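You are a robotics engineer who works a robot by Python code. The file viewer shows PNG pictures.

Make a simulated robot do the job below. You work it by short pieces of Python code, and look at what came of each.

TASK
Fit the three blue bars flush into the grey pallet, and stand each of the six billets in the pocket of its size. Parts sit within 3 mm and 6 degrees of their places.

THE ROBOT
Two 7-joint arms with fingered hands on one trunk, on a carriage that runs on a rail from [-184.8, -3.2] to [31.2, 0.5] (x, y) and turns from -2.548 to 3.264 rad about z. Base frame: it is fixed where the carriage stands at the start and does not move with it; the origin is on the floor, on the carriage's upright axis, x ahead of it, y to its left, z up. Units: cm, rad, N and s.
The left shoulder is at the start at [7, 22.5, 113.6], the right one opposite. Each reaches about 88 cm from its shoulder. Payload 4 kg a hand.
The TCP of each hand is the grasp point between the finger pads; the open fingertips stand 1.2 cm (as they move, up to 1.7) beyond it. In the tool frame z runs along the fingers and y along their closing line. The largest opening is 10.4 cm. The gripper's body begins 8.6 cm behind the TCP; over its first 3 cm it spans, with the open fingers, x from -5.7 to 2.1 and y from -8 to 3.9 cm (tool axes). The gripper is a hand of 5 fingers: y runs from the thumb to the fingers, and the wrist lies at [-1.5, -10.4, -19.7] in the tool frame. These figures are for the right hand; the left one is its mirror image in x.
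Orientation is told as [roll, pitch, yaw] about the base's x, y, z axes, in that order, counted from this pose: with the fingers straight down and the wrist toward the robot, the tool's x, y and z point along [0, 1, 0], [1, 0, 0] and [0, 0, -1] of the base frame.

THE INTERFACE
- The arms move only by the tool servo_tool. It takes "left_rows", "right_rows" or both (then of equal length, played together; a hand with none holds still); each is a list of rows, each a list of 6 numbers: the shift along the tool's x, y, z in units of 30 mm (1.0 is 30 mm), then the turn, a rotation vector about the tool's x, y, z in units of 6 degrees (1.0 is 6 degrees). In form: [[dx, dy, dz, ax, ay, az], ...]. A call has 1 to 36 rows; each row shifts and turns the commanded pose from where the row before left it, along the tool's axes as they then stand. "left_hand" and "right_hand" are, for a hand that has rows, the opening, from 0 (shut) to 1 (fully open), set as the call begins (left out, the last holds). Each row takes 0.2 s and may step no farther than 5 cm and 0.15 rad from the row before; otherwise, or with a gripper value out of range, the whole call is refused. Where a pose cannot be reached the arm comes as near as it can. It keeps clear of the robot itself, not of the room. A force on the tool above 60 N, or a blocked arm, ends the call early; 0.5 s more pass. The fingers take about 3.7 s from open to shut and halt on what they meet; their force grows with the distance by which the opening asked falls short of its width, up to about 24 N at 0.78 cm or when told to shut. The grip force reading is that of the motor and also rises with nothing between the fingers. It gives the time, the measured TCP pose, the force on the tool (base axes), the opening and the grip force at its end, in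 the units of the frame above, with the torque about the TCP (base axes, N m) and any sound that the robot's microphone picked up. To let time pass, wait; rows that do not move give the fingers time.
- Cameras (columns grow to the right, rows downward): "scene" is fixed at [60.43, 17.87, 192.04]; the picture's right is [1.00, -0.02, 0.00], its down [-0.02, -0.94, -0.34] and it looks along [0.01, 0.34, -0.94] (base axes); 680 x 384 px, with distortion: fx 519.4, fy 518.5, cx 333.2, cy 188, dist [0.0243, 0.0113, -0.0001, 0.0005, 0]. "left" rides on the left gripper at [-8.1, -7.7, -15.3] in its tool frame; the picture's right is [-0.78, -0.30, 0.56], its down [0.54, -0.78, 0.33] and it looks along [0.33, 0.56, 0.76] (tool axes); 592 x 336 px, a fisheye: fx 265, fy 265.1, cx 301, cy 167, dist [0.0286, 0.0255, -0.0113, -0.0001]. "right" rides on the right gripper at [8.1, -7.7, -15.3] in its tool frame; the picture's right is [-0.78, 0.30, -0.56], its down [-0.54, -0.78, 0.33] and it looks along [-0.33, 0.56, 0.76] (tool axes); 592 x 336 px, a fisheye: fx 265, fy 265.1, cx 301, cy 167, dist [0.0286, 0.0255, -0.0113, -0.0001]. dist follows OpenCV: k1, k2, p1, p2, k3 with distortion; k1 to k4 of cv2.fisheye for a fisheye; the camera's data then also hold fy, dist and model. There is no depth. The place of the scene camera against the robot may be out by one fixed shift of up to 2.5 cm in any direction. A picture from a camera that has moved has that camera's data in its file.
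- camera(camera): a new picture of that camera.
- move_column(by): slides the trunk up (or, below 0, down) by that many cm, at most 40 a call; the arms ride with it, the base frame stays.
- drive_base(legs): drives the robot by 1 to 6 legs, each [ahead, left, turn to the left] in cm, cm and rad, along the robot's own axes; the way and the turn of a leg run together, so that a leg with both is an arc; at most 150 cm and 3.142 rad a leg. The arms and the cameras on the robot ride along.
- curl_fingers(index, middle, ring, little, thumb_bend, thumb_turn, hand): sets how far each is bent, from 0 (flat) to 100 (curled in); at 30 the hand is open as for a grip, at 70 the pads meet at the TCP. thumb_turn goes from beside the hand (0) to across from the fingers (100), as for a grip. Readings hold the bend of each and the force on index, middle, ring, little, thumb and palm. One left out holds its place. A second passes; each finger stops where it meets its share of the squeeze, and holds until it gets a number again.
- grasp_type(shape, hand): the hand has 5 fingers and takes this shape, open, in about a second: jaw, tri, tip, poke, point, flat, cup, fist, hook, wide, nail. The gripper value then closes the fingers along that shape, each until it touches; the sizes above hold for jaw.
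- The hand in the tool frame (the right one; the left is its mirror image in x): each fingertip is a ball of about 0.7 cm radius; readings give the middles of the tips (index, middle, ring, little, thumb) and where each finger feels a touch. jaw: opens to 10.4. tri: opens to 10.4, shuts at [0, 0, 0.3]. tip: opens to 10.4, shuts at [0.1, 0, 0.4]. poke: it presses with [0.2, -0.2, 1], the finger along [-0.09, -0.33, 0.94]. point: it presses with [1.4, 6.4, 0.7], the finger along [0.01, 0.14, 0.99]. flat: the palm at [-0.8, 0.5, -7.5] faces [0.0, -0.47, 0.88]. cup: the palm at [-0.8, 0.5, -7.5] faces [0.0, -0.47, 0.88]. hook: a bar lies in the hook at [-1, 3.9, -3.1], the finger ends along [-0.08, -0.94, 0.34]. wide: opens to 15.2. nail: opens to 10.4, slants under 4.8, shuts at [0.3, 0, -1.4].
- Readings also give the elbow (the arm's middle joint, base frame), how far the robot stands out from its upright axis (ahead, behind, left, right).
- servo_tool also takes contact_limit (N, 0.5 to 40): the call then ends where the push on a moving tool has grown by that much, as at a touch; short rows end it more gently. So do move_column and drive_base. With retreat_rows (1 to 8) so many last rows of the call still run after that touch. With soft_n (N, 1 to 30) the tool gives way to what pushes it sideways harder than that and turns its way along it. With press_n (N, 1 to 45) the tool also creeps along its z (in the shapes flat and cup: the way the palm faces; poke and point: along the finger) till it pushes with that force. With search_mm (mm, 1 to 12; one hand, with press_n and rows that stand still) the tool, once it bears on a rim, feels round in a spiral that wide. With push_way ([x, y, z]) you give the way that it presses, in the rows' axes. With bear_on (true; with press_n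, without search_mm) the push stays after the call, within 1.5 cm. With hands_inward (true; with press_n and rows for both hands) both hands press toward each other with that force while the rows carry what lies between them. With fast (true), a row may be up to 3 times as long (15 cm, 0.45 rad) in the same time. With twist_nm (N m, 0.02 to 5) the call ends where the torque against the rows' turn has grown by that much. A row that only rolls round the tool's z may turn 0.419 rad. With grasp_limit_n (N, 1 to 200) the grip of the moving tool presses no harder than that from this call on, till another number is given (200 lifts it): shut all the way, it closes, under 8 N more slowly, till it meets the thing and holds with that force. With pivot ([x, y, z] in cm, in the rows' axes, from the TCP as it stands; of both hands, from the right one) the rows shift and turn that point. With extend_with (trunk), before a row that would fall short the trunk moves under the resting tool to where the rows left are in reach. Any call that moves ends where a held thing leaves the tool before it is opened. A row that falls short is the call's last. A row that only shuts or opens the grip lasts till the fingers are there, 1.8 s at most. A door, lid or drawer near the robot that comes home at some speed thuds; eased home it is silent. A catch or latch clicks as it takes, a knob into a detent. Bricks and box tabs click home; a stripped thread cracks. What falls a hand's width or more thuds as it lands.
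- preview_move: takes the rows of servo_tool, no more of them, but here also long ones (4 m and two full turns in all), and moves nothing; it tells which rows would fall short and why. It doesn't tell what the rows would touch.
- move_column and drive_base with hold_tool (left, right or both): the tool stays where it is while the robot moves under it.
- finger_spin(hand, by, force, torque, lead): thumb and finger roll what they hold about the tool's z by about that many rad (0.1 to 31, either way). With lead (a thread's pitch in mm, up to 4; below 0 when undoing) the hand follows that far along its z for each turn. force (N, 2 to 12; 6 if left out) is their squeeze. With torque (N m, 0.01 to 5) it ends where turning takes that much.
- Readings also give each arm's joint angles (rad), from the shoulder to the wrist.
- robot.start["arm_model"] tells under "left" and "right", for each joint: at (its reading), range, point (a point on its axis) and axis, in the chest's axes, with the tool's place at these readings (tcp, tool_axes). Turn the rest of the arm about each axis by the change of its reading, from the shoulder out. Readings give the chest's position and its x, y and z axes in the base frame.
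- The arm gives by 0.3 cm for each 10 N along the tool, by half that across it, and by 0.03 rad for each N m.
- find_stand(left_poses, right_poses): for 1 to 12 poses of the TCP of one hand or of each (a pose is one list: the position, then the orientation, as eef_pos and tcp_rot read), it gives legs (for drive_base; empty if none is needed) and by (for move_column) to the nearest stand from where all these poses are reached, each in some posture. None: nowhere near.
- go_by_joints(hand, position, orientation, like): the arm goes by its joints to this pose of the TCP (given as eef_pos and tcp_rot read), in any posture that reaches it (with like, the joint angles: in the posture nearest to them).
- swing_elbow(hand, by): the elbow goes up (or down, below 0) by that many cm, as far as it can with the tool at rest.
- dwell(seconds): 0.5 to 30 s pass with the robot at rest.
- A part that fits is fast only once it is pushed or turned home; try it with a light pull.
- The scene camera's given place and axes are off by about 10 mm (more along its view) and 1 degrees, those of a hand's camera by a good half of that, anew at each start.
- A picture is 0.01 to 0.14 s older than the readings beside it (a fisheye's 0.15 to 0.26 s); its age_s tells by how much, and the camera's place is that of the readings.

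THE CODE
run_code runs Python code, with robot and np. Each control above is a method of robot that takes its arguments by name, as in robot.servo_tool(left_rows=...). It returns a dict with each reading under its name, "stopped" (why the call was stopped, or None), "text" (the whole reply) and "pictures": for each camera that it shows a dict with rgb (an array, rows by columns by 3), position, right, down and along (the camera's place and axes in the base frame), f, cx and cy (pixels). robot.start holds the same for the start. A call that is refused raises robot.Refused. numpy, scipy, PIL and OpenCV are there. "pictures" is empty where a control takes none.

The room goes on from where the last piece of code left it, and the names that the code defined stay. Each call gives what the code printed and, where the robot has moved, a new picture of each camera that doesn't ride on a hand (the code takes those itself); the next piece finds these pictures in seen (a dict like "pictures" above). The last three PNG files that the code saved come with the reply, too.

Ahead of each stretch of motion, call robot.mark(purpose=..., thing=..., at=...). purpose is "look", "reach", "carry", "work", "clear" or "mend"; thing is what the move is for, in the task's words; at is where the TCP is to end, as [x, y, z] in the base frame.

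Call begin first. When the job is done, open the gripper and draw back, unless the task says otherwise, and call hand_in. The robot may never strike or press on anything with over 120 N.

Request:
begin()

```text
The code runs in /workdir/runs/start0.
time_s: 0.0
left_eef_pos: [34.46, 52.07, 114.68]
left_tcp_rot: [0.002, 0.0, -0.002]
left_contact_force: [-0.1, -0.4, 0.0]
left_ft_torque: [-0.02, 0.0, -0.01]
left_opening: 10.37
left_grasp_force: 0.2
left_shape: jaw
left_bend: [30.0, 30.0, 30.0, 30.0, 30.0, 97.0]
left_finger forces: [0.0, 0.1, 0.0, 0.1, 0.1, 0.0]
left_fingertips: [[-0.63, 5.85, 0.26], [1.08, 5.83, 0.41], [2.81, 6.03, -0.02], [4.27, 5.73, -1.91], [0.0, -5.88, 0.27]]
left_joint angles: [-0.033, 1.323, 1.045, 1.922, 1.503, -1.963, 0.145]
left_elbow: [8.11, 55.99, 106.89]
right_eef_pos: [61.78, 9.04, 107.35]
right_tcp_rot: [0.001, 0.001, 0.001]
right_contact_force: [0.8, -0.5, -0.5]
right_ft_torque: [0.0, 0.01, 0.0]
right_opening: 10.38
right_grasp_force: 0.0
right_shape: jaw
right_bend: [30.0, 30.0, 30.0, 30.0, 30.0, 97.0]
right_finger forces: [0.1, 0.0, 0.0, 0.0, 0.0, 0.1]
right_fingertips: [[0.57, 5.86, 0.3], [-1.19, 5.89, 0.38], [-2.84, 5.84, 0.02], [-4.31, 5.66, -1.87], [0.01, -5.92, 0.15]]
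right_joint angles: [1.84, 0.047, -1.532, 1.286, -1.937, 1.485, -1.894]
right_elbow: [39.86, -22.23, 122.53]
trunk travel left (down, up): [-63.1, 30.9]
robot x, y, heading: [-0.17, 0.01, -0.002]
stands out: [69.4, 207.0, 61.8, 28.6]
chest position: [-0.02, -0.0, 113.66]
chest axes: [[1.0, 0.0, 0.0], [0.0, 1.0, 0.0], [0.0, 0.0, 1.0]]
at 0 s; pictures: scene
```

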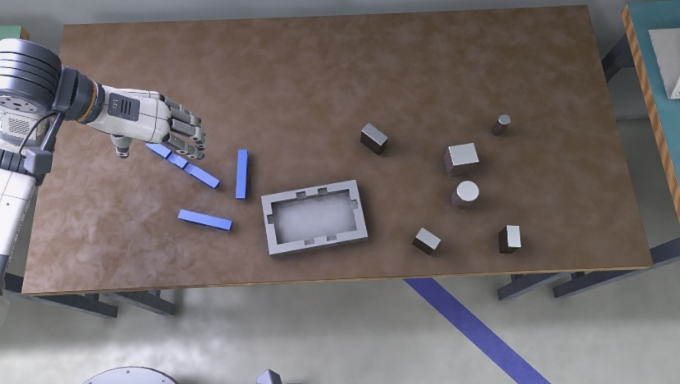

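```python
import cv2, json
from PIL import Image
print({k:v for k,v in robot.start.items() if k not in ('pictures','text')})
P={}
for c in ('scene','left','right'):
    r=robot.camera(camera=c)
    P[c]=r['pictures'][c]
    print(c,{k:v for k,v in P[c].items() if k!='rgb'})
im=P['scene']['rgb']
Image.fromarray(im).resize((2040,1152),Image.LANCZOS).save('s.png')
Image.fromarray(P['left']['rgb']).resize((1184,672),Image.LANCZOS).save('l.png')
Image.fromarray(P['right']['rgb']).resize((1184,672),Image.LANCZOS).save('r.png')
```

```text
{'stopped': None, 'time_s': 0.0, 'left_eef_pos': [34.46, 52.07, 114.68], 'left_tcp_rot': [0.002, 0.0, -0.002], 'left_contact_force': [-0.1, -0.4, 0.0], 'left_ft_torque': [-0.02, 0.0, -0.01], 'left_opening': 10.37, 'left_grasp_force': 0.2, 'left_shape': 'jaw', 'left_bend': [30.0, 30.0, 30.0, 30.0, 30.0, 97.0], 'left_finger forces': [0.0, 0.1, 0.0, 0.1, 0.1, 0.0], 'left_fingertips': [[-0.63, 5.85, 0.26], [1.08, 5.83, 0.41], [2.81, 6.03, -0.02], [4.27, 5.73, -1.91], [0.0, -5.88, 0.27]], 'left_joint angles': [-0.033, 1.323, 1.045, 1.922, 1.503, -1.963, 0.145], 'left_elbow': [8.11, 55.99, 106.89], 'right_eef_pos': [61.78, 9.04, 107.35], 'right_tcp_rot': [0.001, 0.001, 0.001], 'right_contact_force': [0.8, -0.5, -0.5], 'right_ft_torque': [0.0, 0.01, 0.0], 'right_opening': 10.38, 'right_grasp_force': 0.0, 'right_shape': 'jaw', 'right_bend': [30.0, 30.0, 30.0, 30.0, 30.0, 97.0], 'right_finger forces': [0.1, 0.0, 0.0, 0.0, 0.0, 0.1], 'right_fingertips': [[0.57, 5.86, 0.3], [-1.19, 5.89, 0.38], [-2.84, 5.84, 0.02], [-4.31, 5.66, -1.87], [0.01, -5.92, 0.15]], 'right_joint angles': [1.84, 0.047, -1.532, 1.286, -1.937, 1.485, -1.894], 'right_elbow': [39.86, -22.23, 122.53], 'trunk travel left (down, up)': [-63.1, 30.9], 'robot x, y, heading': [-0.17, 0.01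, -0.002], 'stands out': [69.4, 207.0, 61.8, 28.6], 'chest position': [-0.02, -0.0, 113.66], 'chest axes': [[1.0, 0.0, 0.0], [0.0, 1.0, 0.0], [0.0, 0.0, 1.0]], 'arm_model': {'left': {'at': [-0.03334, 1.32244, 1.0451, 1.92213, 1.50238, -1.96332, 0.14539], 'range': [[-1.15192, 2.96706], [-0.40143, 2.56563], [-2.56563, 2.56563], [0.03491, 2.51327], [-2.86234, 2.86234], [-2.00713, 2.00713], [-3.00197, 3.00197]], 'point': [[7.0, 15.5, 0.0], [7.0, 22.5, 0.0], [6.91, 32.39, -2.51], [7.78, 55.88, -6.71], [13.25, 56.48, 2.16], [24.12, 53.56, 20.78], [27.43, 53.56, 16.38]], 'axis': [[0.0, -1.0, 0.0], [0.9994, 0.0, -0.0333], [0.0082, -0.9693, 0.2457], [0.8483, -0.1233, -0.5149], [-0.4999, 0.1339, -0.8557], [-0.1161, -0.9894, -0.087], [-0.6018, 0.0004, 0.7986]], 'slides': [False, False, False, False, False, False, False], 'tcp': [34.57, 52.06, 1.05], 'tool_axes': [[0.0004, 1.0, -0.0002], [1.0, -0.0004, 0.0], [0.0, -0.0002, -1.0]]}, 'right': {'at': [1.83993, 0.04677, -1.53275, 1.28613, -1.93784, 1.48458, -1.89421], 'range': [[-1.15192, 2.96706], [-0.40143, 2.56563], [-2.56563, 2.56563], [0.03491, 2.51327], [-2.86234, 2.86234], [-2.00713, 2.00713], [-3.00197, 3.00197]], 'point': [[7.0, -15.5, 0.0], [7.0, -22.5, 0.0], [16.82, -22.98, 2.71], [39.81, -22.09, 9.13], [44.75, -13.07, 10.85], [51.37, 7.49, 13.5], [54.67, 7.49, 9.11]], 'axis': [[0.0, -1.0, 0.0], [0.2658, 0.0, -0.964], [0.963, -0.0468, 0.2656], [-0.2674, -0.0379, 0.9628], [0.304, 0.9449, 0.1216], [-0.7576, 0.3172, -0.5705], [0.6017, 0.0004, -0.7987]], 'slides': [False, False, False, False, False, False, False], 'tcp': [61.81, 9.0, -6.22], 'tool_axes': [[-0.0008, 1.0, -0.0001], [1.0, 0.0008, -0.0002], [-0.0002, -0.0001, -1.0]]}}}
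scene {'position': array([ 60.43,  17.87, 192.04]), 'right': array([ 0.9997, -0.0248,  0.    ]), 'down': array([-0.0234, -0.941 , -0.3375]), 'along': array([ 0.0084,  0.3374, -0.9413]), 'f': 519.4, 'cx': 333.2, 'cy': 188.0, 'fy': 518.5, 'dist': array([ 0.0243,  0.0113, -0.0001,  0.0005,  0.    ]), 'model': 'radial', 'age_s': 0.064}
left {'position': array([ 27.08,  43.95, 130.01]), 'right': array([-0.2945, -0.7775, -0.5557]), 'down': array([-0.7777,  0.5329, -0.3334]), 'along': array([ 0.5553,  0.3339, -0.7616]), 'f': 265.0, 'cx': 301.0, 'cy': 167.0, 'fy': 265.1, 'dist': array([ 0.0286,  0.0255, -0.0113, -0.0001]), 'model': 'fisheye', 'age_s': 0.168}
right {'position': array([ 54.17,  16.98, 122.84]), 'right': array([ 0.2974, -0.776 ,  0.5563]), 'down': array([-0.7762, -0.5358, -0.3324]), 'along': array([ 0.556 , -0.3329, -0.7616]), 'f': 265.0, 'cx': 301.0, 'cy': 167.0, 'fy': 265.1, 'dist': array([ 0.0286,  0.0255, -0.0113, -0.0001]), 'model': 'fisheye', 'age_s': 0.21}
at 0 s; pictures: l.png, r.png
```

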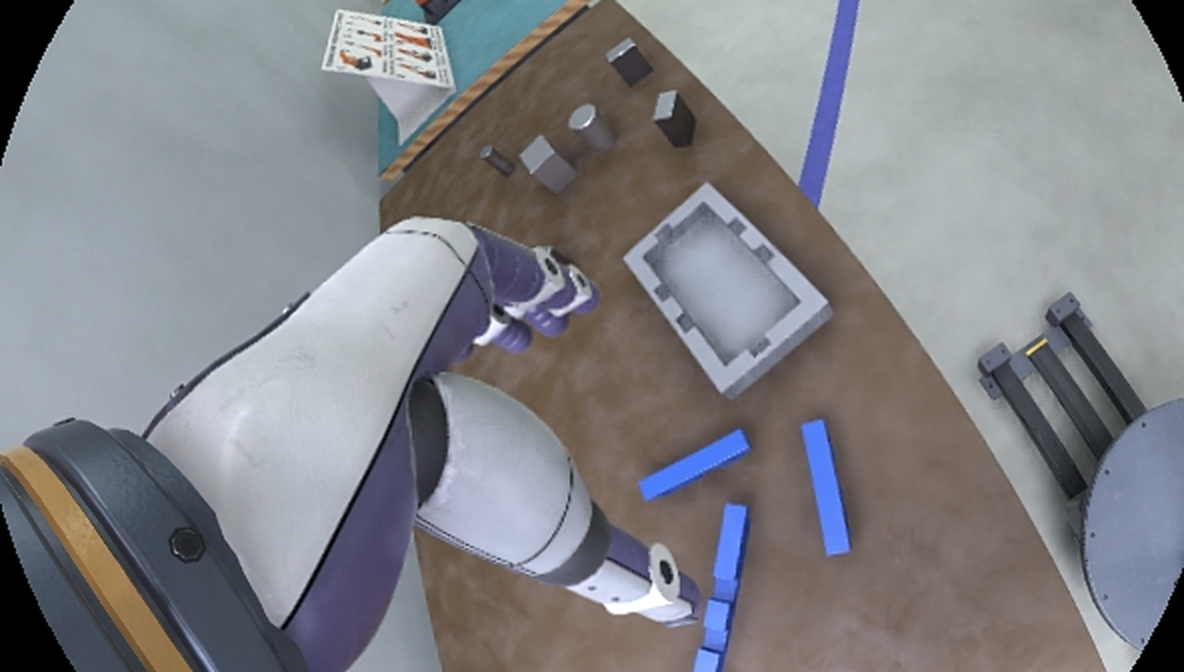

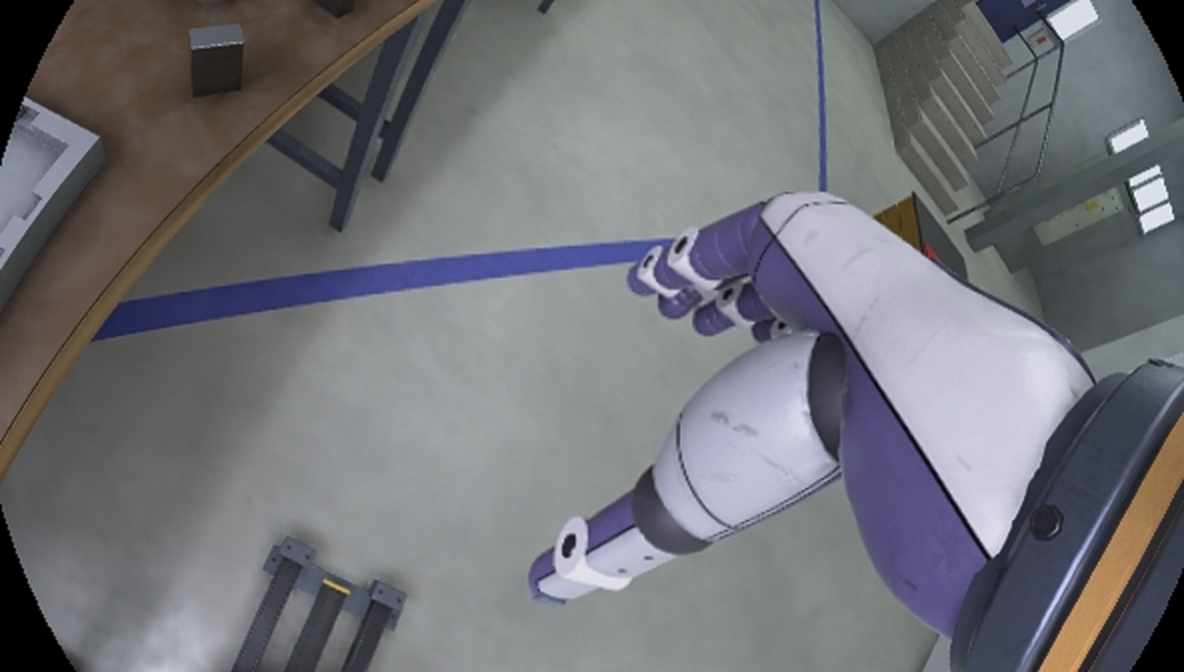

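```python
def avg(cam,n=6):
    L=[robot.camera(camera=cam)['pictures'][cam] for i in range(n)]
    p=dict(L[-1]); p['rgb']=np.clip(np.mean([l['rgb'].astype(float) for l in L],axis=0)+.5,0,255).astype(np.uint8)
    return p
def crop(p,box,s,name,grid=False):
    x0,y0,x1,y1=box
    im=Image.fromarray(p['rgb']).crop(box).resize(((x1-x0)*s,(y1-y0)*s),Image.BICUBIC)
    im.save(name); return im
S0=avg('scene');L0=avg('left');R0=avg('right')
print(np.abs(S0['rgb'].astype(float)-P['scene']['rgb']).mean())
crop(S0,(130,120,390,270),6,'a.png')
crop(S0,(340,100,540,270),6,'b.png')
crop(L0,(300,80,440,336),5,'c.png')
```

```text
0.6195606107026144
at 0 s; pictures: a.png, b.png, c.png
```

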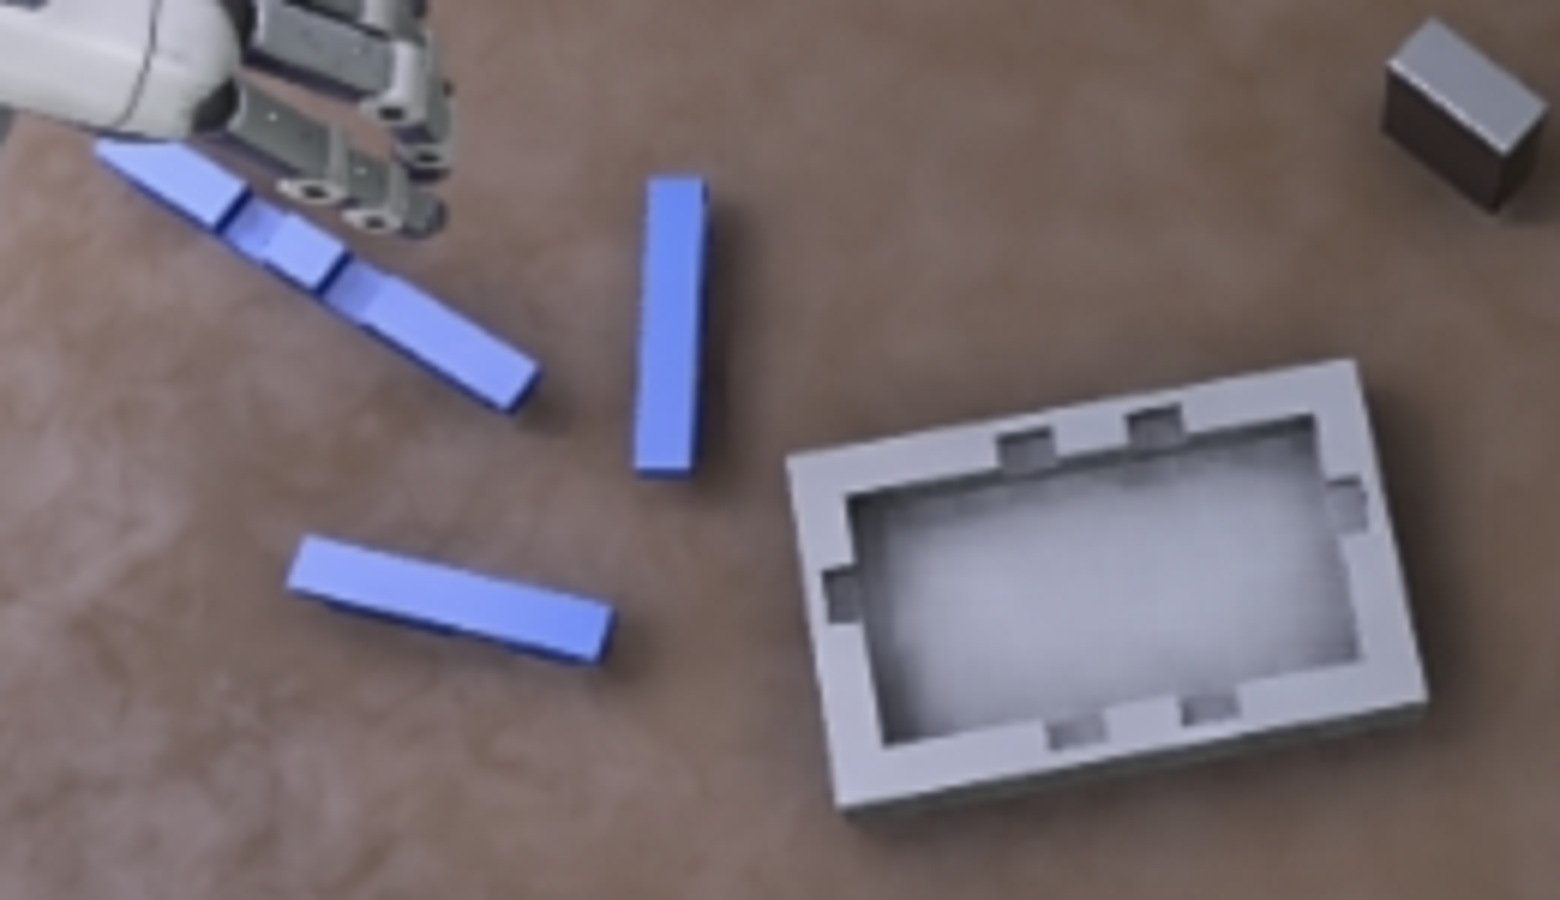

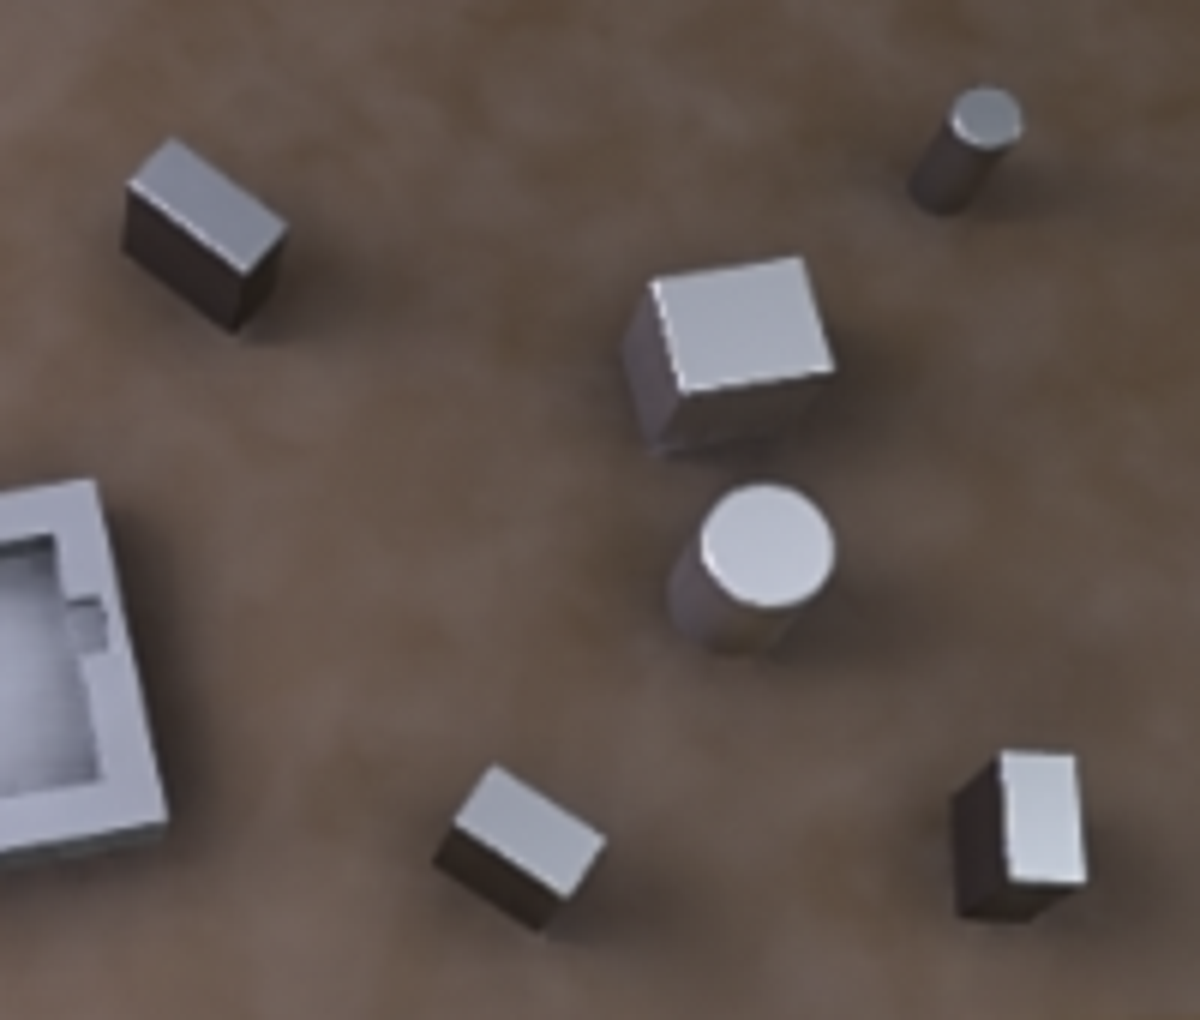

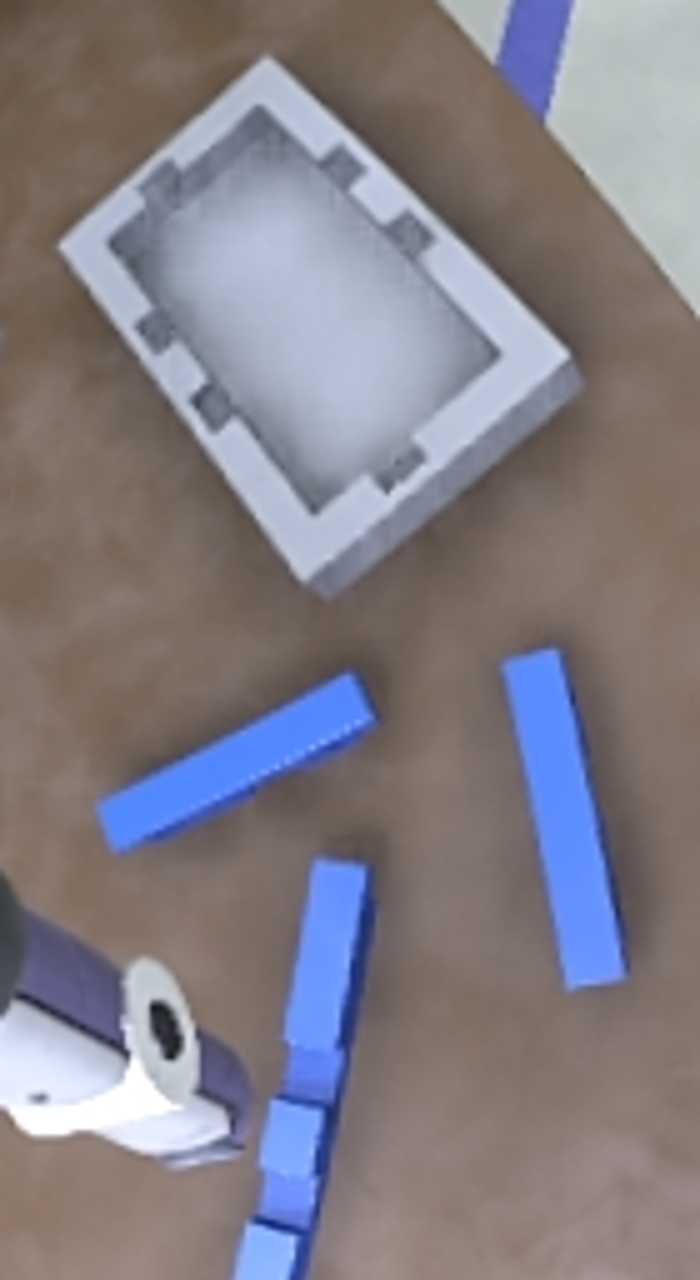

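```python
from scipy.spatial.transform import Rotation as Rot
from scipy.optimize import least_squares
np.set_printoptions(precision=3,suppress=True,linewidth=160)
def camR(p):
    M=np.array([p['right'],p['down'],p['along']],float).T
    U,_,V=np.linalg.svd(M); return U@V
def K(p): return np.array([[p['f'],0,p['cx']],[0,p['fy'],p['cy']],[0,0,1.]])
def proj(p,X):
    X=np.atleast_2d(np.array(X,float)); c=(X-p['position'])@camR(p)
    d=p['dist']
    if p['model']=='fisheye':
        r=np.hypot(c[:,0],c[:,1])+1e-12; th=np.arctan2(r,c[:,2])
        td=th*(1+d[0]*th**2+d[1]*th**4+d[2]*th**6+d[3]*th**8)
        x=td*c[:,0]/r;y=td*c[:,1]/r
    else:
        a=c[:,0]/c[:,2];b=c[:,1]/c[:,2];r2=a*a+b*b
        k=1+d[0]*r2+d[1]*r2**2+d[4]*r2**3
        x=a*k+2*d[2]*a*b+d[3]*(r2+2*a*a);y=b*k+d[2]*(r2+2*b*b)+2*d[3]*a*b
    return np.c_[p['f']*x+p['cx'],p['fy']*y+p['cy']]
def ray(p,uv):
    uv=np.array(uv,float).reshape(-1,1,2)
    if p['model']=='fisheye':
        x=(uv[:,0,0]-p['cx'])/p['f'];y=(uv[:,0,1]-p['cy'])/p['fy'];td=np.hypot(x,y)+1e-12;th=td.copy();d=p['dist']
        for i in range(30): th=td/(1+d[0]*th**2+d[1]*th**4+d[2]*th**6+d[3]*th**8)
        v=np.c_[np.sin(th)*x/td,np.sin(th)*y/td,np.cos(th)]
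    else:
        n=cv2.undistortPoints(uv,K(p),p['dist']).reshape(-1,2); v=np.c_[n,np.ones(len(n))]
        v/=np.linalg.norm(v,axis=1)[:,None]
    return v@camR(p).T
def onz(p,uv,z):
    d=ray(p,uv); t=(z-p['position'][2])/d[:,2]; return p['position']+d*t[:,None]
def tri(obs):
    A=np.zeros((3,3));b=np.zeros(3)
    for p,uv in obs:
        d=ray(p,uv)[0];M=np.eye(3)-np.outer(d,d);A+=M;b+=M@p['position']
    X=np.linalg.solve(A,b)
    return X,[float(np.linalg.norm(np.cross(X-p['position'],ray(p,uv)[0])).round(2)) for p,uv in obs]
def cp(pts,o,s): return np.array(pts,float)/s+np.array(o)-0.5
ps=cp([(786,458),(1355,358),(1428,700),(838,808),(648,177),(704,177),(693,469),(635,469),(308,535),(614,605),(595,655),(285,586),(541,370),(506,408)],(130,120),6)
pl=cp([(303,584),(57,246),(268,54),(570,352),(112,851),(96,806),(352,671),(372,714),(568,992),(503,662),(558,648),(626,981),(316,858),(368,863)],(300,80),5)
for a,b in zip(ps,pl): print(tri([(S0,a),(L0,b)]))
```

```text
(array([45.773, 54.121, 86.878]), [0.05, 0.05])
(array([66.225, 57.57 , 86.347]), [0.1, 0.1])
(array([68.271, 44.843, 86.242]), [0.04, 0.04])
(array([47.873, 41.567, 86.709]), [0.12, 0.12])
(array([40.433, 65.172, 86.586]), [0.19, 0.19])
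(array([42.432, 65.307, 86.231]), [0.17, 0.17])
(array([42.311, 54.1  , 85.931]), [0.06, 0.06])
(array([40.355, 53.947, 86.569]), [0.04, 0.04])
(array([28.958, 51.814, 86.674]), [0.04, 0.04])
(array([39.745, 49.103, 86.137]), [0.02, 0.02])
(array([39.17 , 47.251, 86.232]), [0.01, 0.01])
(array([28.414, 49.918, 86.977]), [0.1, 0.1])
(array([36.793, 57.881, 86.415]), [0.03, 0.03])
(array([35.72 , 56.185, 86.931]), [0.11, 0.11])
at 0 s; pictures: none, as the robot has not moved
```

```python
for i in range(3):
    r=robot.camera(camera='left'); print(r['pictures']['left']['position'],r['pictures']['left']['right'],[k for k in r])
print(r['text'])
def crop(p,box,s,name,g=1.0,mode=Image.BICUBIC):
    x0,y0,x1,y1=box
    a=(255*(p['rgb']/255.)**g).astype(np.uint8)
    im=Image.fromarray(a).crop(box).resize(((x1-x0)*s,(y1-y0)*s),mode)
    if name: im.save(name)
    return im
crop(S0,(140,135,260,240),10,'a.png',0.7)
crop(L0,(310,200,440,336),8,'b.png',0.7)
crop(R0,(0,0,200,170),6,'c.png',0.7)
```

```text
[ 27.08  43.95 130.01] [-0.294 -0.777 -0.556] ['stopped', 'text', 'taken', 'pictures']
[ 27.08  43.95 130.01] [-0.294 -0.777 -0.556] ['stopped', 'text', 'taken', 'pictures']
[ 27.08  43.95 130.01] [-0.294 -0.777 -0.556] ['stopped', 'text', 'taken', 'pictures']
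taken
at 0 s; pictures: a.png, b.png, c.png
```

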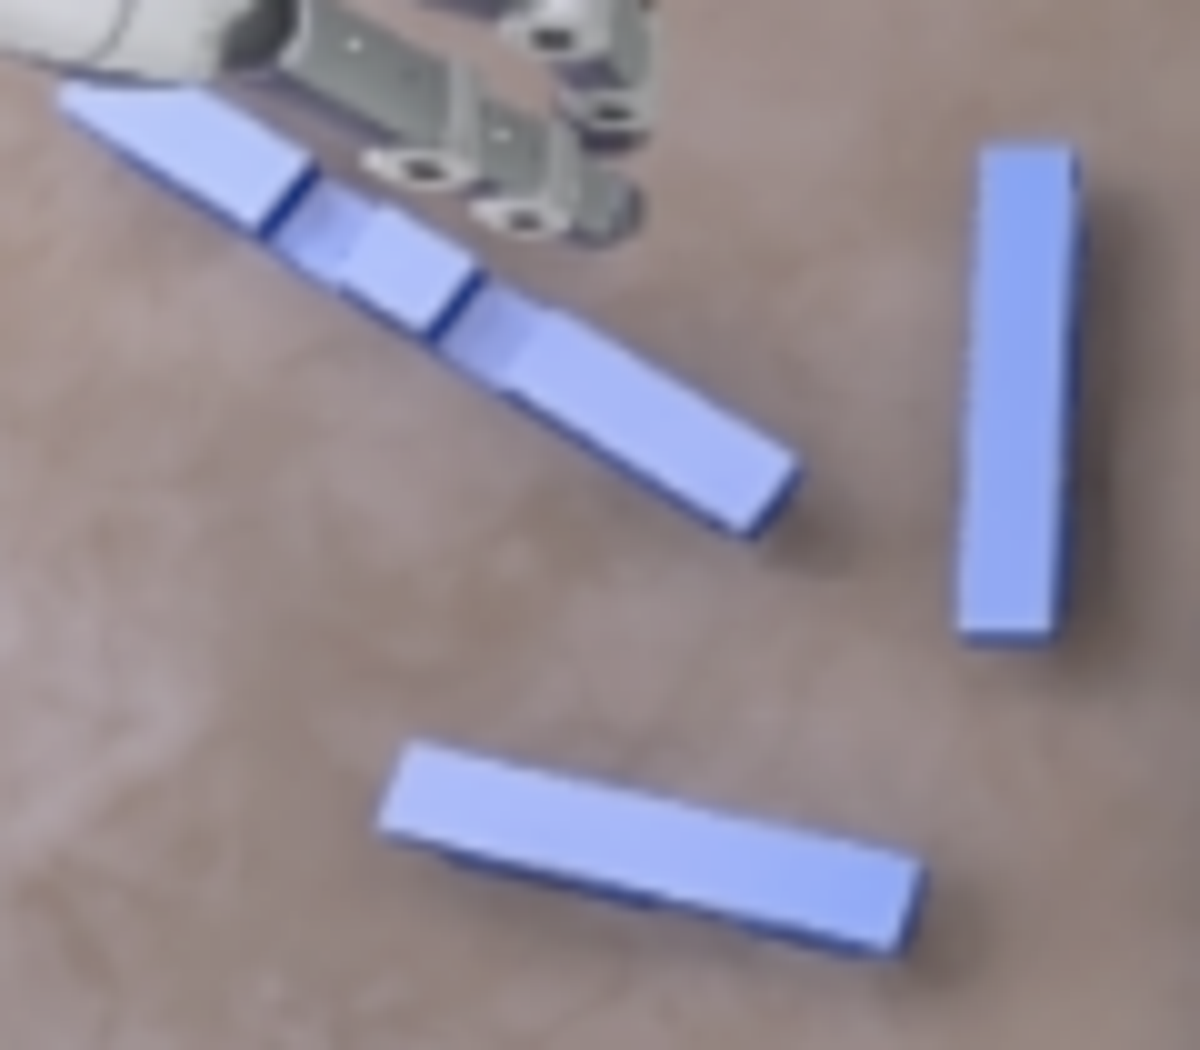

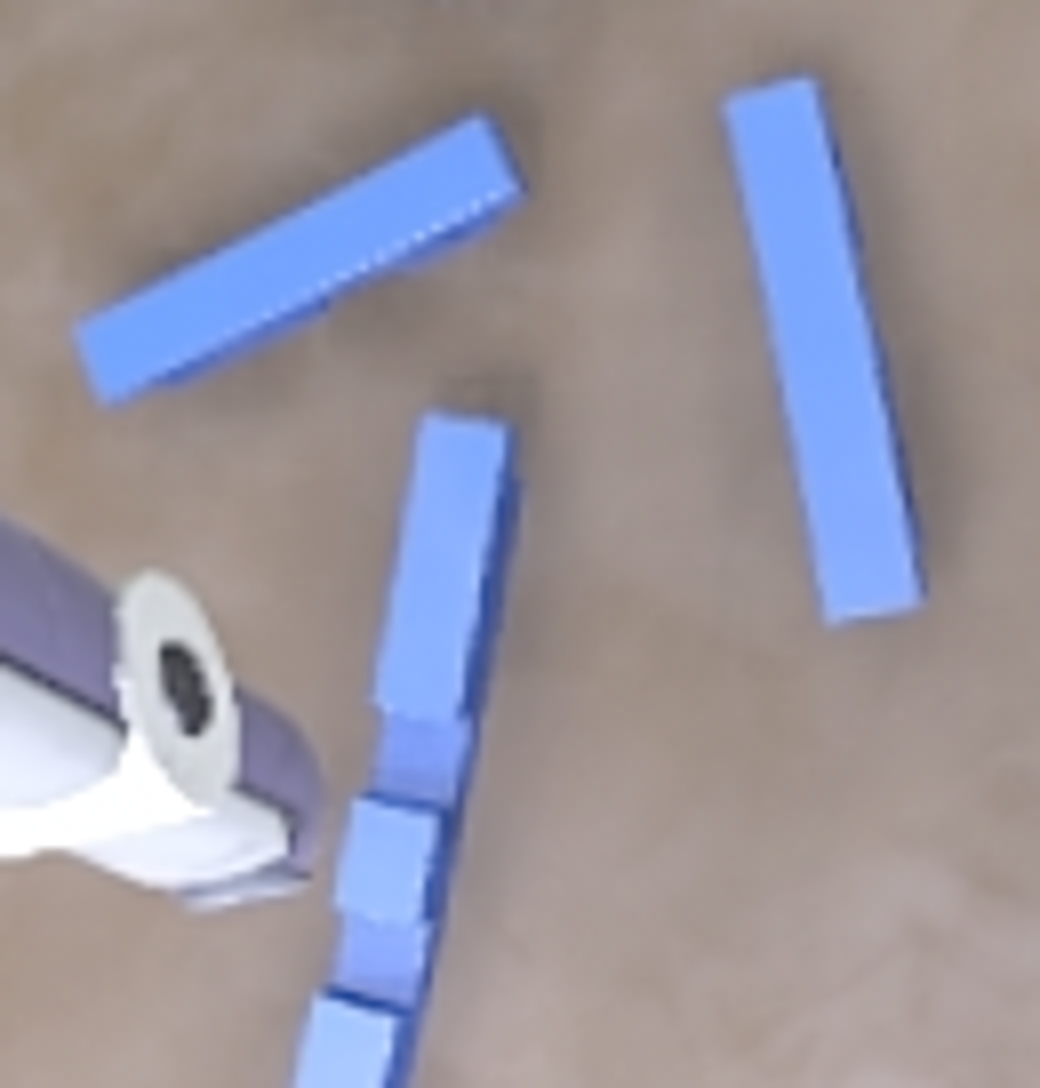

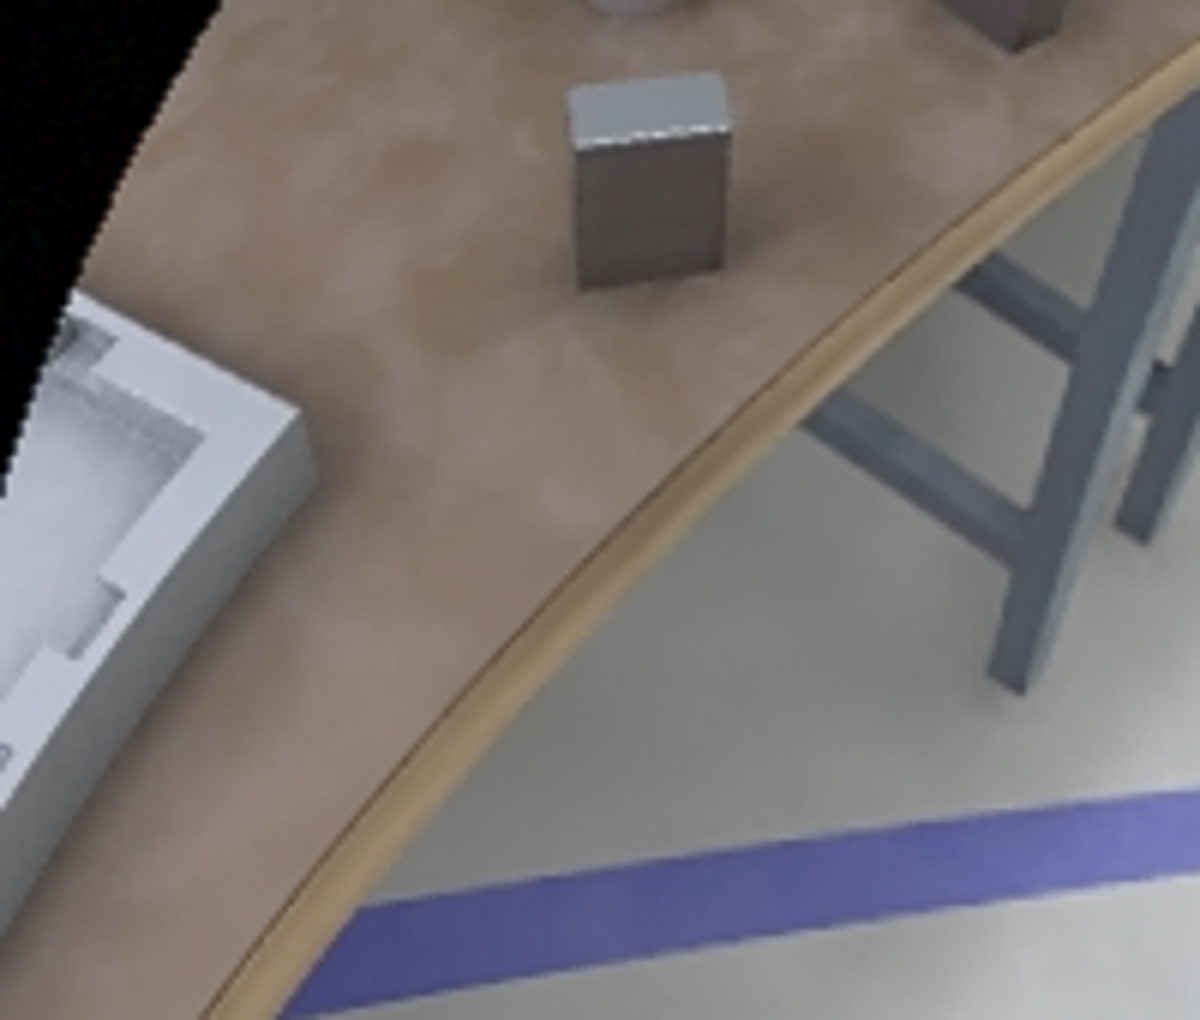

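```python
src=r'''
import numpy as np, cv2
from scipy.ndimage import map_coordinates, gaussian_filter
from scipy.spatial import cKDTree
def loop(pts): return [(pts[i],pts[(i+1)%len(pts)]) for i in range(len(pts))]
def prism_xz(prof,w):
    E=[]
    for s in (-w/2,w/2): E+=loop([(x,s,z) for x,z in prof])
    E+=[((x,-w/2,z),(x,w/2,z)) for x,z in prof]
    return E
def geom(n,q):
    # edges, solid boxes in the local frame (z=0 bottom)
    if n=='pal':
        L,W,H=q['L']/2,q['W']/2,q['H'];l,w=q['li']/2,q['wi']/2;d=q['nd'];h=q['nw']/2;u1,u2,v=q['u1'],q['u2'],q['v1']
        o=[(-L,-W),(L,-W),(L,W),(-L,W)]
        E=loop([(x,y,H) for x,y in o])+loop([(x,y,0) for x,y in o])+[((x,y,0),(x,y,H)) for x,y in o]
        i=[(-l,-w),(u1-h,-w),(u1-h,-w-d),(u1+h,-w-d),(u1+h,-w),(u2-h,-w),(u2-h,-w-d),(u2+h,-w-d),(u2+h,-w),(l,-w),(l,v-h),(l+d,v-h),(l+d,v+h),(l,v+h),(l,w),(u2+h,w),(u2+h,w+d),(u2-h,w+d),(u2-h,w),(u1+h,w),(u1+h,w+d),(u1-h,w+d),(u1-h,w),(-l,w),(-l,v+h),(-l-d,v+h),(-l-d,v-h),(-l,v-h)]
        E+=loop([(x,y,H) for x,y in i])
        B=[(-L,-W,0,L,-w,H),(-L,w,0,L,W,H),(-L,-W,0,-l,W,H),(l,-W,0,L,W,H),(-L,-W,0,L,W,H-q['bh'])]
    elif n=='bl':
        a=q['Ll']/2;t=a-q['tab'];H=q['bh'];m=H/2;h=q['bnw']/2;u1,u2=q['u1'],q['u2'];w=q['bw']
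        prof=[(-t,0),(t,0),(t,m),(a,m),(a,H),(u2+h,H),(u2+h,m),(u2-h,m),(u2-h,H),(u1+h,H),(u1+h,m),(u1-h,m),(u1-h,H),(-a,H),(-a,m),(-t,m)]
        E=prism_xz(prof,w);w/=2
        B=[(-t,-w,0,t,w,m),(-a,-w,m,u1-h,w,H),(u1+h,-w,0,u2-h,w,H),(u2+h,-w,m,a,w,H),(-t,-w,0,u1-h,w,H),(u2+h,-w,0,t,w,H)]
    elif n in('s1','s2'):
        a=q['Ls']/2;t=a-q['tab'];H=q['bh'];m=H/2;h=q['bnw']/2;v=q['v1'];w=q['bw']
        prof=[(-t,0),(v-h,0),(v-h,m),(v+h,m),(v+h,0),(t,0),(t,m),(a,m),(a,H),(-a,H),(-a,m),(-t,m)]
        E=prism_xz(prof,w);w/=2
        B=[(-a,-w,m,a,w,H),(-t,-w,0,v-h,w,H),(v+h,-w,0,t,w,H)]
    elif n[0]=='c':
        r=q[n+'a']/2;H=q[n+'h'];an=np.linspace(0,2*np.pi,25)[:-1];r2=r*1.005
        E=loop([(r2*np.cos(t),r2*np.sin(t),H) for t in an])+loop([(r2*np.cos(t),r2*np.sin(t),0) for t in an])
        B=[(-r*np.cos(t),-r*np.sin(t),0,r*np.cos(t),r*np.sin(t),H) for t in np.linspace(.15,1.42,7)]
    else:
        a,b,H=q[n+'a']/2,q[n+'b'],q[n+'h']
        E=prism_xz([(-a,0),(a,0),(a,H),(-a,H)],b);B=[(-a,-b/2,0,a,b/2,H)]
    return np.array(E,float),np.array(B,float)
def opose(key,q,view=None):
    # key: pose name; planar on the table unless z/tilt params exist; 'key_in' => parent
    R=Rot.from_euler('xyz',[q.get(key+'.r',0),q.get(key+'.p',0),q[key+'.t']]).as_matrix()
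    t=np.array([q[key+'.x'],q[key+'.y'],q.get(key+'.z',0)])
    par=PARENT.get(key)
    if par is None: return R,t+[0,0,q['zt']]
    if par in('left','right'):
        Rt,tt=view['tool'][par]; Rt,tt=viewadj(view,q,Rt,tt)
        Rt=Rt@np.diag([1,-1,-1.]);return Rt@R,tt+Rt@t
    Rp,tp=opose(view['objs']['pal'] if view else par,q); return Rp@R,tp+Rp@(t+[0,0,q['H']-q['bh']])
def viewadj(v,q,R,t):
    for k,c in ((v['name'],v.get('piv')),(v.get('grp'),np.array([57,50,85.]))):
        if k and k+'.0' in q:
            e=np.array([q[k+'.%d'%i] for i in range(6)]);D=Rot.from_rotvec(e[3:]).as_matrix()
            R=D@R;t=c+D@(t-c)+e[:3]
    return R,t
def vcam(v,q):
    p=dict(v['pic']);c=v['cam'];e=np.array([q[c+'.%d'%i] for i in range(6)])
    R=camR(p);t=p['position']+R@e[:3];R=R@Rot.from_rotvec(e[3:]).as_matrix()
    R,t=viewadj(v,q,R,t)
    p['position']=t;p['right'],p['down'],p['along']=R.T
    s=1+q.get(c+'.f',0);p['f']=p['f']*s;p['fy']=p['fy']*s
    return p
def hidden(X,C,solids):
    hid=np.zeros(len(X),bool)
    for R,t,B in solids:
        x=(X-t)@R;c=(C-t)@R;d=c-x;d[np.abs(d)<1e-9]=1e-9
        for b in B:
            t0=(b[:3]+.004-x)/d;t1=(b[3:]-.004-x)/d
            lo=np.minimum(t0,t1).max(1);hi=np.maximum(t0,t1).min(1)
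            hid|=(hi>np.maximum(lo,0))&(lo<1)
    return hid
def samples(v,q,step=2.0,margin=1.5):
    p=vcam(v,q);S=[];solids=[];G={}
    for n,key in v['objs'].items():
        E,B=geom(n,q);R,t=opose(key,q,v);solids.append((R,t,B));G[n]=E@R.T+t
    out=[]
    for n,E in G.items():
        a=proj(p,E[:,0]);b=proj(p,E[:,1]);ln=np.linalg.norm(a-b,axis=1);I=[];T=[]
        for i,l in enumerate(ln):
            if l>900: continue
            if n[0]=='c': k=max(1,int(l/step));ts=(np.arange(k)+.5)/k
            elif l<2*margin: continue
            else: k=int((l-2*margin)/step)+1; ts=.5+(np.arange(k)-(k-1)/2)*step/l
            I+=[i]*len(ts);T+=list(ts)
        if not I: continue
        I=np.array(I);T=np.array(T);D=E[I,1]-E[I,0];X=E[I,0]+T[:,None]*D
        uv=proj(p,X);tg=proj(p,X+1e-3*D)-uv;tg/=np.linalg.norm(tg,axis=1)[:,None];nr=np.c_[-tg[:,1],tg[:,0]]
        h,w=p['rgb'].shape[:2]
        ok=~hidden(X,p['position'],solids)&(uv[:,0]>3)&(uv[:,0]<w-4)&(uv[:,1]>3)&(uv[:,1]<h-4)&((X-p['position'])@p['along']>0)
        if v.get('mask') is not None:
            ii=np.clip(np.round(uv).astype(int),0,[w-1,h-1]);ok&=~v['mask'][ii[:,1],ii[:,0]]
        if ok.any(): out.append(dict(n=n,I=I[ok],T=T[ok],uv=uv[ok],nr=nr[ok]))
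    return out
def measure(v,q,rad=3,thr=5,sep=2.5):
    S=samples(v,q)
    if not S: return []
    im=v['pic']['rgb'].astype(float)
    allu=np.vstack([s['uv'] for s in S]);alln=np.vstack([s['nr'] for s in S]);tree=cKDTree(allu)
    off=np.arange(-rad-1,rad+1.01,.25);res=[]
    for s in S:
        if s['n'] in v.get('skip',()): continue
        uv,nr=s['uv'],s['nr'];tg=np.c_[nr[:,1],-nr[:,0]];prof=0
        for a in(-.7,0,.7):
            P_=uv[:,None]+off[None,:,None]*nr[:,None]+a*tg[:,None]
            prof=prof+np.stack([map_coordinates(im[...,c],[P_[...,1],P_[...,0]],order=1,mode='nearest') for c in range(3)],-1)/3
        g=np.linalg.norm(gaussian_filter(prof,(0,2,0),order=(0,1,0),mode='nearest'),axis=2)*4
        keep=[];dd=[];gs=[]
        for i in range(len(uv)):
            lo,hi=-rad,rad;bad=False
            for j in tree.query_ball_point(uv[i],2*rad+1):
                e=allu[j]-uv[i];dn=e@nr[i]
                if abs(e@tg[i])<1.3 and abs(dn)>.35 and abs(alln[j]@nr[i])>.7:
                    if abs(dn)<sep: bad=True;break
                    if dn>0: hi=min(hi,dn/2)
                    else: lo=max(lo,dn/2)
            if bad: continue
            gi=g[i];pk=np.where((gi[1:-1]>gi[:-2])&(gi[1:-1]>=gi[2:])&(off[1:-1]>=lo)&(off[1:-1]<=hi)&(gi[1:-1]>thr))[0]+1
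            if not len(pk): continue
            k=pk[np.argmax(gi[pk]*np.exp(-.5*(off[pk]/rad)**2))]
            keep.append(i);dd.append(off[k]+.25*.5*(gi[k-1]-gi[k+1])/(gi[k-1]-2*gi[k]+gi[k+1]));gs.append(gi[k])
        if keep:
            res.append(dict(n=s['n'],I=s['I'][keep],T=s['T'][keep],nr=nr[keep],uv=uv[keep]+np.array(dd)[:,None]*nr[keep],w=np.clip(np.array(gs)/20,.3,1)))
    return res
def vres(v,M,q):
    p=vcam(v,q);r=[]
    for m in M:
        E,_=geom(m['n'],q);R,t=opose(v['objs'][m['n']],q,v)
        X=(E[m['I'],0]+m['T'][:,None]*(E[m['I'],1]-E[m['I'],0]))@R.T+t
        r.append(((proj(p,X)-m['uv'])*m['nr']).sum(1)*m['w'])
    return np.concatenate(r) if r else np.zeros(0)
class Spy(dict):
    def __init__(s,*a): dict.__init__(s,*a);s.used=set()
    def __getitem__(s,k): s.used.add(k);return dict.__getitem__(s,k)
    def get(s,k,d=None): s.used.add(k);return dict.get(s,k,d)
def fit(views,q,free,rads=(4,3,2,1.5),sig=.5,extra=None,verbose=True):
    q=dict(q);free=[k for k in free if k in q];ix={k:i for i,k in enumerate(free)};N=len(free);q0=dict(q)
    for rad in rads:
        Ms=[measure(v,q,rad) for v in views]
        for it in range(3):
            A=np.zeros((N,N));b=np.zeros(N);st=[]
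            for v,M in zip(views,Ms):
                rr=[]
                for m in M:
                    sp=Spy(q);r=vres(v,[m],sp);rr.append(r)
                    if it==0:
                        ks=[k for k in free if k in sp.used];J=np.zeros((len(r),len(ks)))
                        for j,k in enumerate(ks):
                            q2=dict(q);q2[k]+=1e-5;J[:,j]=(vres(v,[m],q2)-r)/1e-5
                        m['J']=J;m['ii']=[ix[k] for k in ks]
                    J,ii=m['J'],m['ii'];w=1/(1+(r/(.25*rad))**2)/sig**2
                    if ii: A[np.ix_(ii,ii)]+=J.T@(J*w[:,None]);b[ii]+=J.T@(w*r)
                rr=np.concatenate(rr) if rr else np.zeros(1);st.append((v['name'],len(rr),round(float(np.median(abs(rr))*1.48),2)))
            for k in free:
                m,s=PRI.get(k,(q0[k],.3 if k[-2:] in('.t','.r','.p') else 2.));A[ix[k],ix[k]]+=1/s**2;b[ix[k]]+=(q[k]-m)/s**2
            if extra:
                sp=Spy(q);r=np.array(extra(sp));J=np.zeros((len(r),N))
                for k in free:
                    if k in sp.used: q2=dict(q);q2[k]+=1e-5;J[:,ix[k]]=(np.array(extra(q2))-r)/1e-5
                A+=J.T@J;b+=J.T@r
            d=-np.linalg.solve(A,b)
            for k in free: q[k]+=d[ix[k]]
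    if verbose: print(st)
    return q,dict(zip(free,np.sqrt(np.diag(np.linalg.inv(A)))))
def overlay(v,q,name,box=None,s=3,g=.8):
    h,w=v['pic']['rgb'].shape[:2];box=box or (0,0,w,h)
    im=np.array(crop(v['pic'],box,s,None,g))
    for sm in samples(v,q,1.5,.2):
        for u in sm['uv']:
            c=(u+.5-box[:2])*s-.5;cv2.circle(im,(int(c[0]*16),int(c[1]*16)),14,(255,0,0),-1,cv2.LINE_AA,4)
    Image.fromarray(im).save(name)
def show(q,sd,ks): print('  '.join('%s=%.3f(%.3f)'%(k,q[k],sd.get(k,0)) for k in ks))
'''
exec(src)
PARENT={};PRI={}
q=dict(zt=83.6,L=20.8,W=12.8,H=3.0,li=17.0,wi=9.1,nd=1.2,nw=2.1,u1=-1.95,u2=2.7,v1=.95,bh=2.4,bw=1.9,bnw=2.1,Ll=19.1,Ls=11.2,tab=1.2)
for c,(st,sr) in dict(scene=(2,.02),left=(.5,.01),right=(.5,.01)).items():
    for i in range(6): q[c+'.%d'%i]=0.;PRI[c+'.%d'%i]=(0,st if i<3 else sr)
def setp(k,x,y,t): q[k+'.x']=x;q[k+'.y']=y;q[k+'.t']=t
X=onz(S0,ps[:4],86.6);setp('pal',*X.mean(0)[:2],np.arctan2(*(X[1]-X[0])[[1,0]]))
X=onz(S0,ps[4:8],86.0);setp('s1',*X.mean(0)[:2],np.arctan2(*(X[3]-X[0])[[1,0]]))
X=onz(S0,ps[8:12],86.0);setp('s2',*X.mean(0)[:2],np.arctan2(*(X[1]-X[0])[[1,0]]))
X=onz(S0,cp([(541,370),(506,408),(94,150)],(130,120),6),86.0);print(np.linalg.norm(X[2]-X[1]));setp('bl',*((X[0]+X[2])/2)[:2],np.arctan2(*(X[2]-X[1])[[1,0]]))
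zb=89.6
for n,pts in dict(A=[(128,184),(245,272),(290,227),(174,138)],B=[(683,390),(835,370),(802,257),(652,281)],C=[(455,821),(566,896),(607,840),(496,764)],D=[(1010,880),(1001,751),(1075,754),(1086,883)]).items():
    X=onz(S0,cp(pts,(340,100),6),zb);setp(n,*X.mean(0)[:2],np.arctan2(*(X[1]-X[0])[[1,0]]));q[n+'a']=np.linalg.norm(X[1]-X[0]);q[n+'b']=np.linalg.norm(X[2]-X[1]);q[n+'h']=6.
for n,pts in dict(c1=[(951,118),(1022,118)],c2=[(701,545),(834,545)]).items():
    X=onz(S0,cp(pts,(340,100),6),zb);setp(n,*X.mean(0)[:2],0);q[n+'a']=np.linalg.norm(X[1]-X[0]);q[n+'h']=6.
names=['pal','bl','s1','s2','A','B','C','D','c1','c2']
def polymask(shape,polys,s=1):
    m=np.zeros(shape[:2],np.uint8)
    for p_ in polys: cv2.fillPoly(m,[np.round(np.array(p_)/s).astype(np.int32)],1)
    return m>0
yy,xx=np.mgrid[:336,:592]
vig=cv2.dilate(((L0['rgb'].max(2)<8)&(np.hypot(xx-301,yy-167)>280)).astype(np.uint8),np.ones((9,9)))>0
mL=polymask((336,592),[[(0,440),(140,410),(400,205),(560,240),(610,290),(560,345),(490,370),(580,450),(610,510),(680,540),(708,600),(700,635),(600,630),(420,540),(360,672),(0,672)]],2)|vig
mS=polymask((384,680),[[(0,35),(60,45),(165,90),(208,120),(208,162),(185,162),(165,146),(130,145),(130,160),(110,160),(50,170),(0,330)]])
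O0={n:n for n in names}
V=[dict(name='S0',cam='scene',pic=S0,objs=O0,mask=mS),dict(name='L0',cam='left',pic=L0,objs=O0,mask=mL),dict(name='R0',cam='right',pic=R0,objs=O0,mask=vig)]
overlay(V[0],q,'a.png',(130,100,540,270),4);overlay(V[1],q,'b.png',(230,10,440,336),4);overlay(V[2],q,'c.png',(0,0,200,170),4)
```

```text
19.011417176961064
at 0 s; pictures: a.png, b.png, c.png
```

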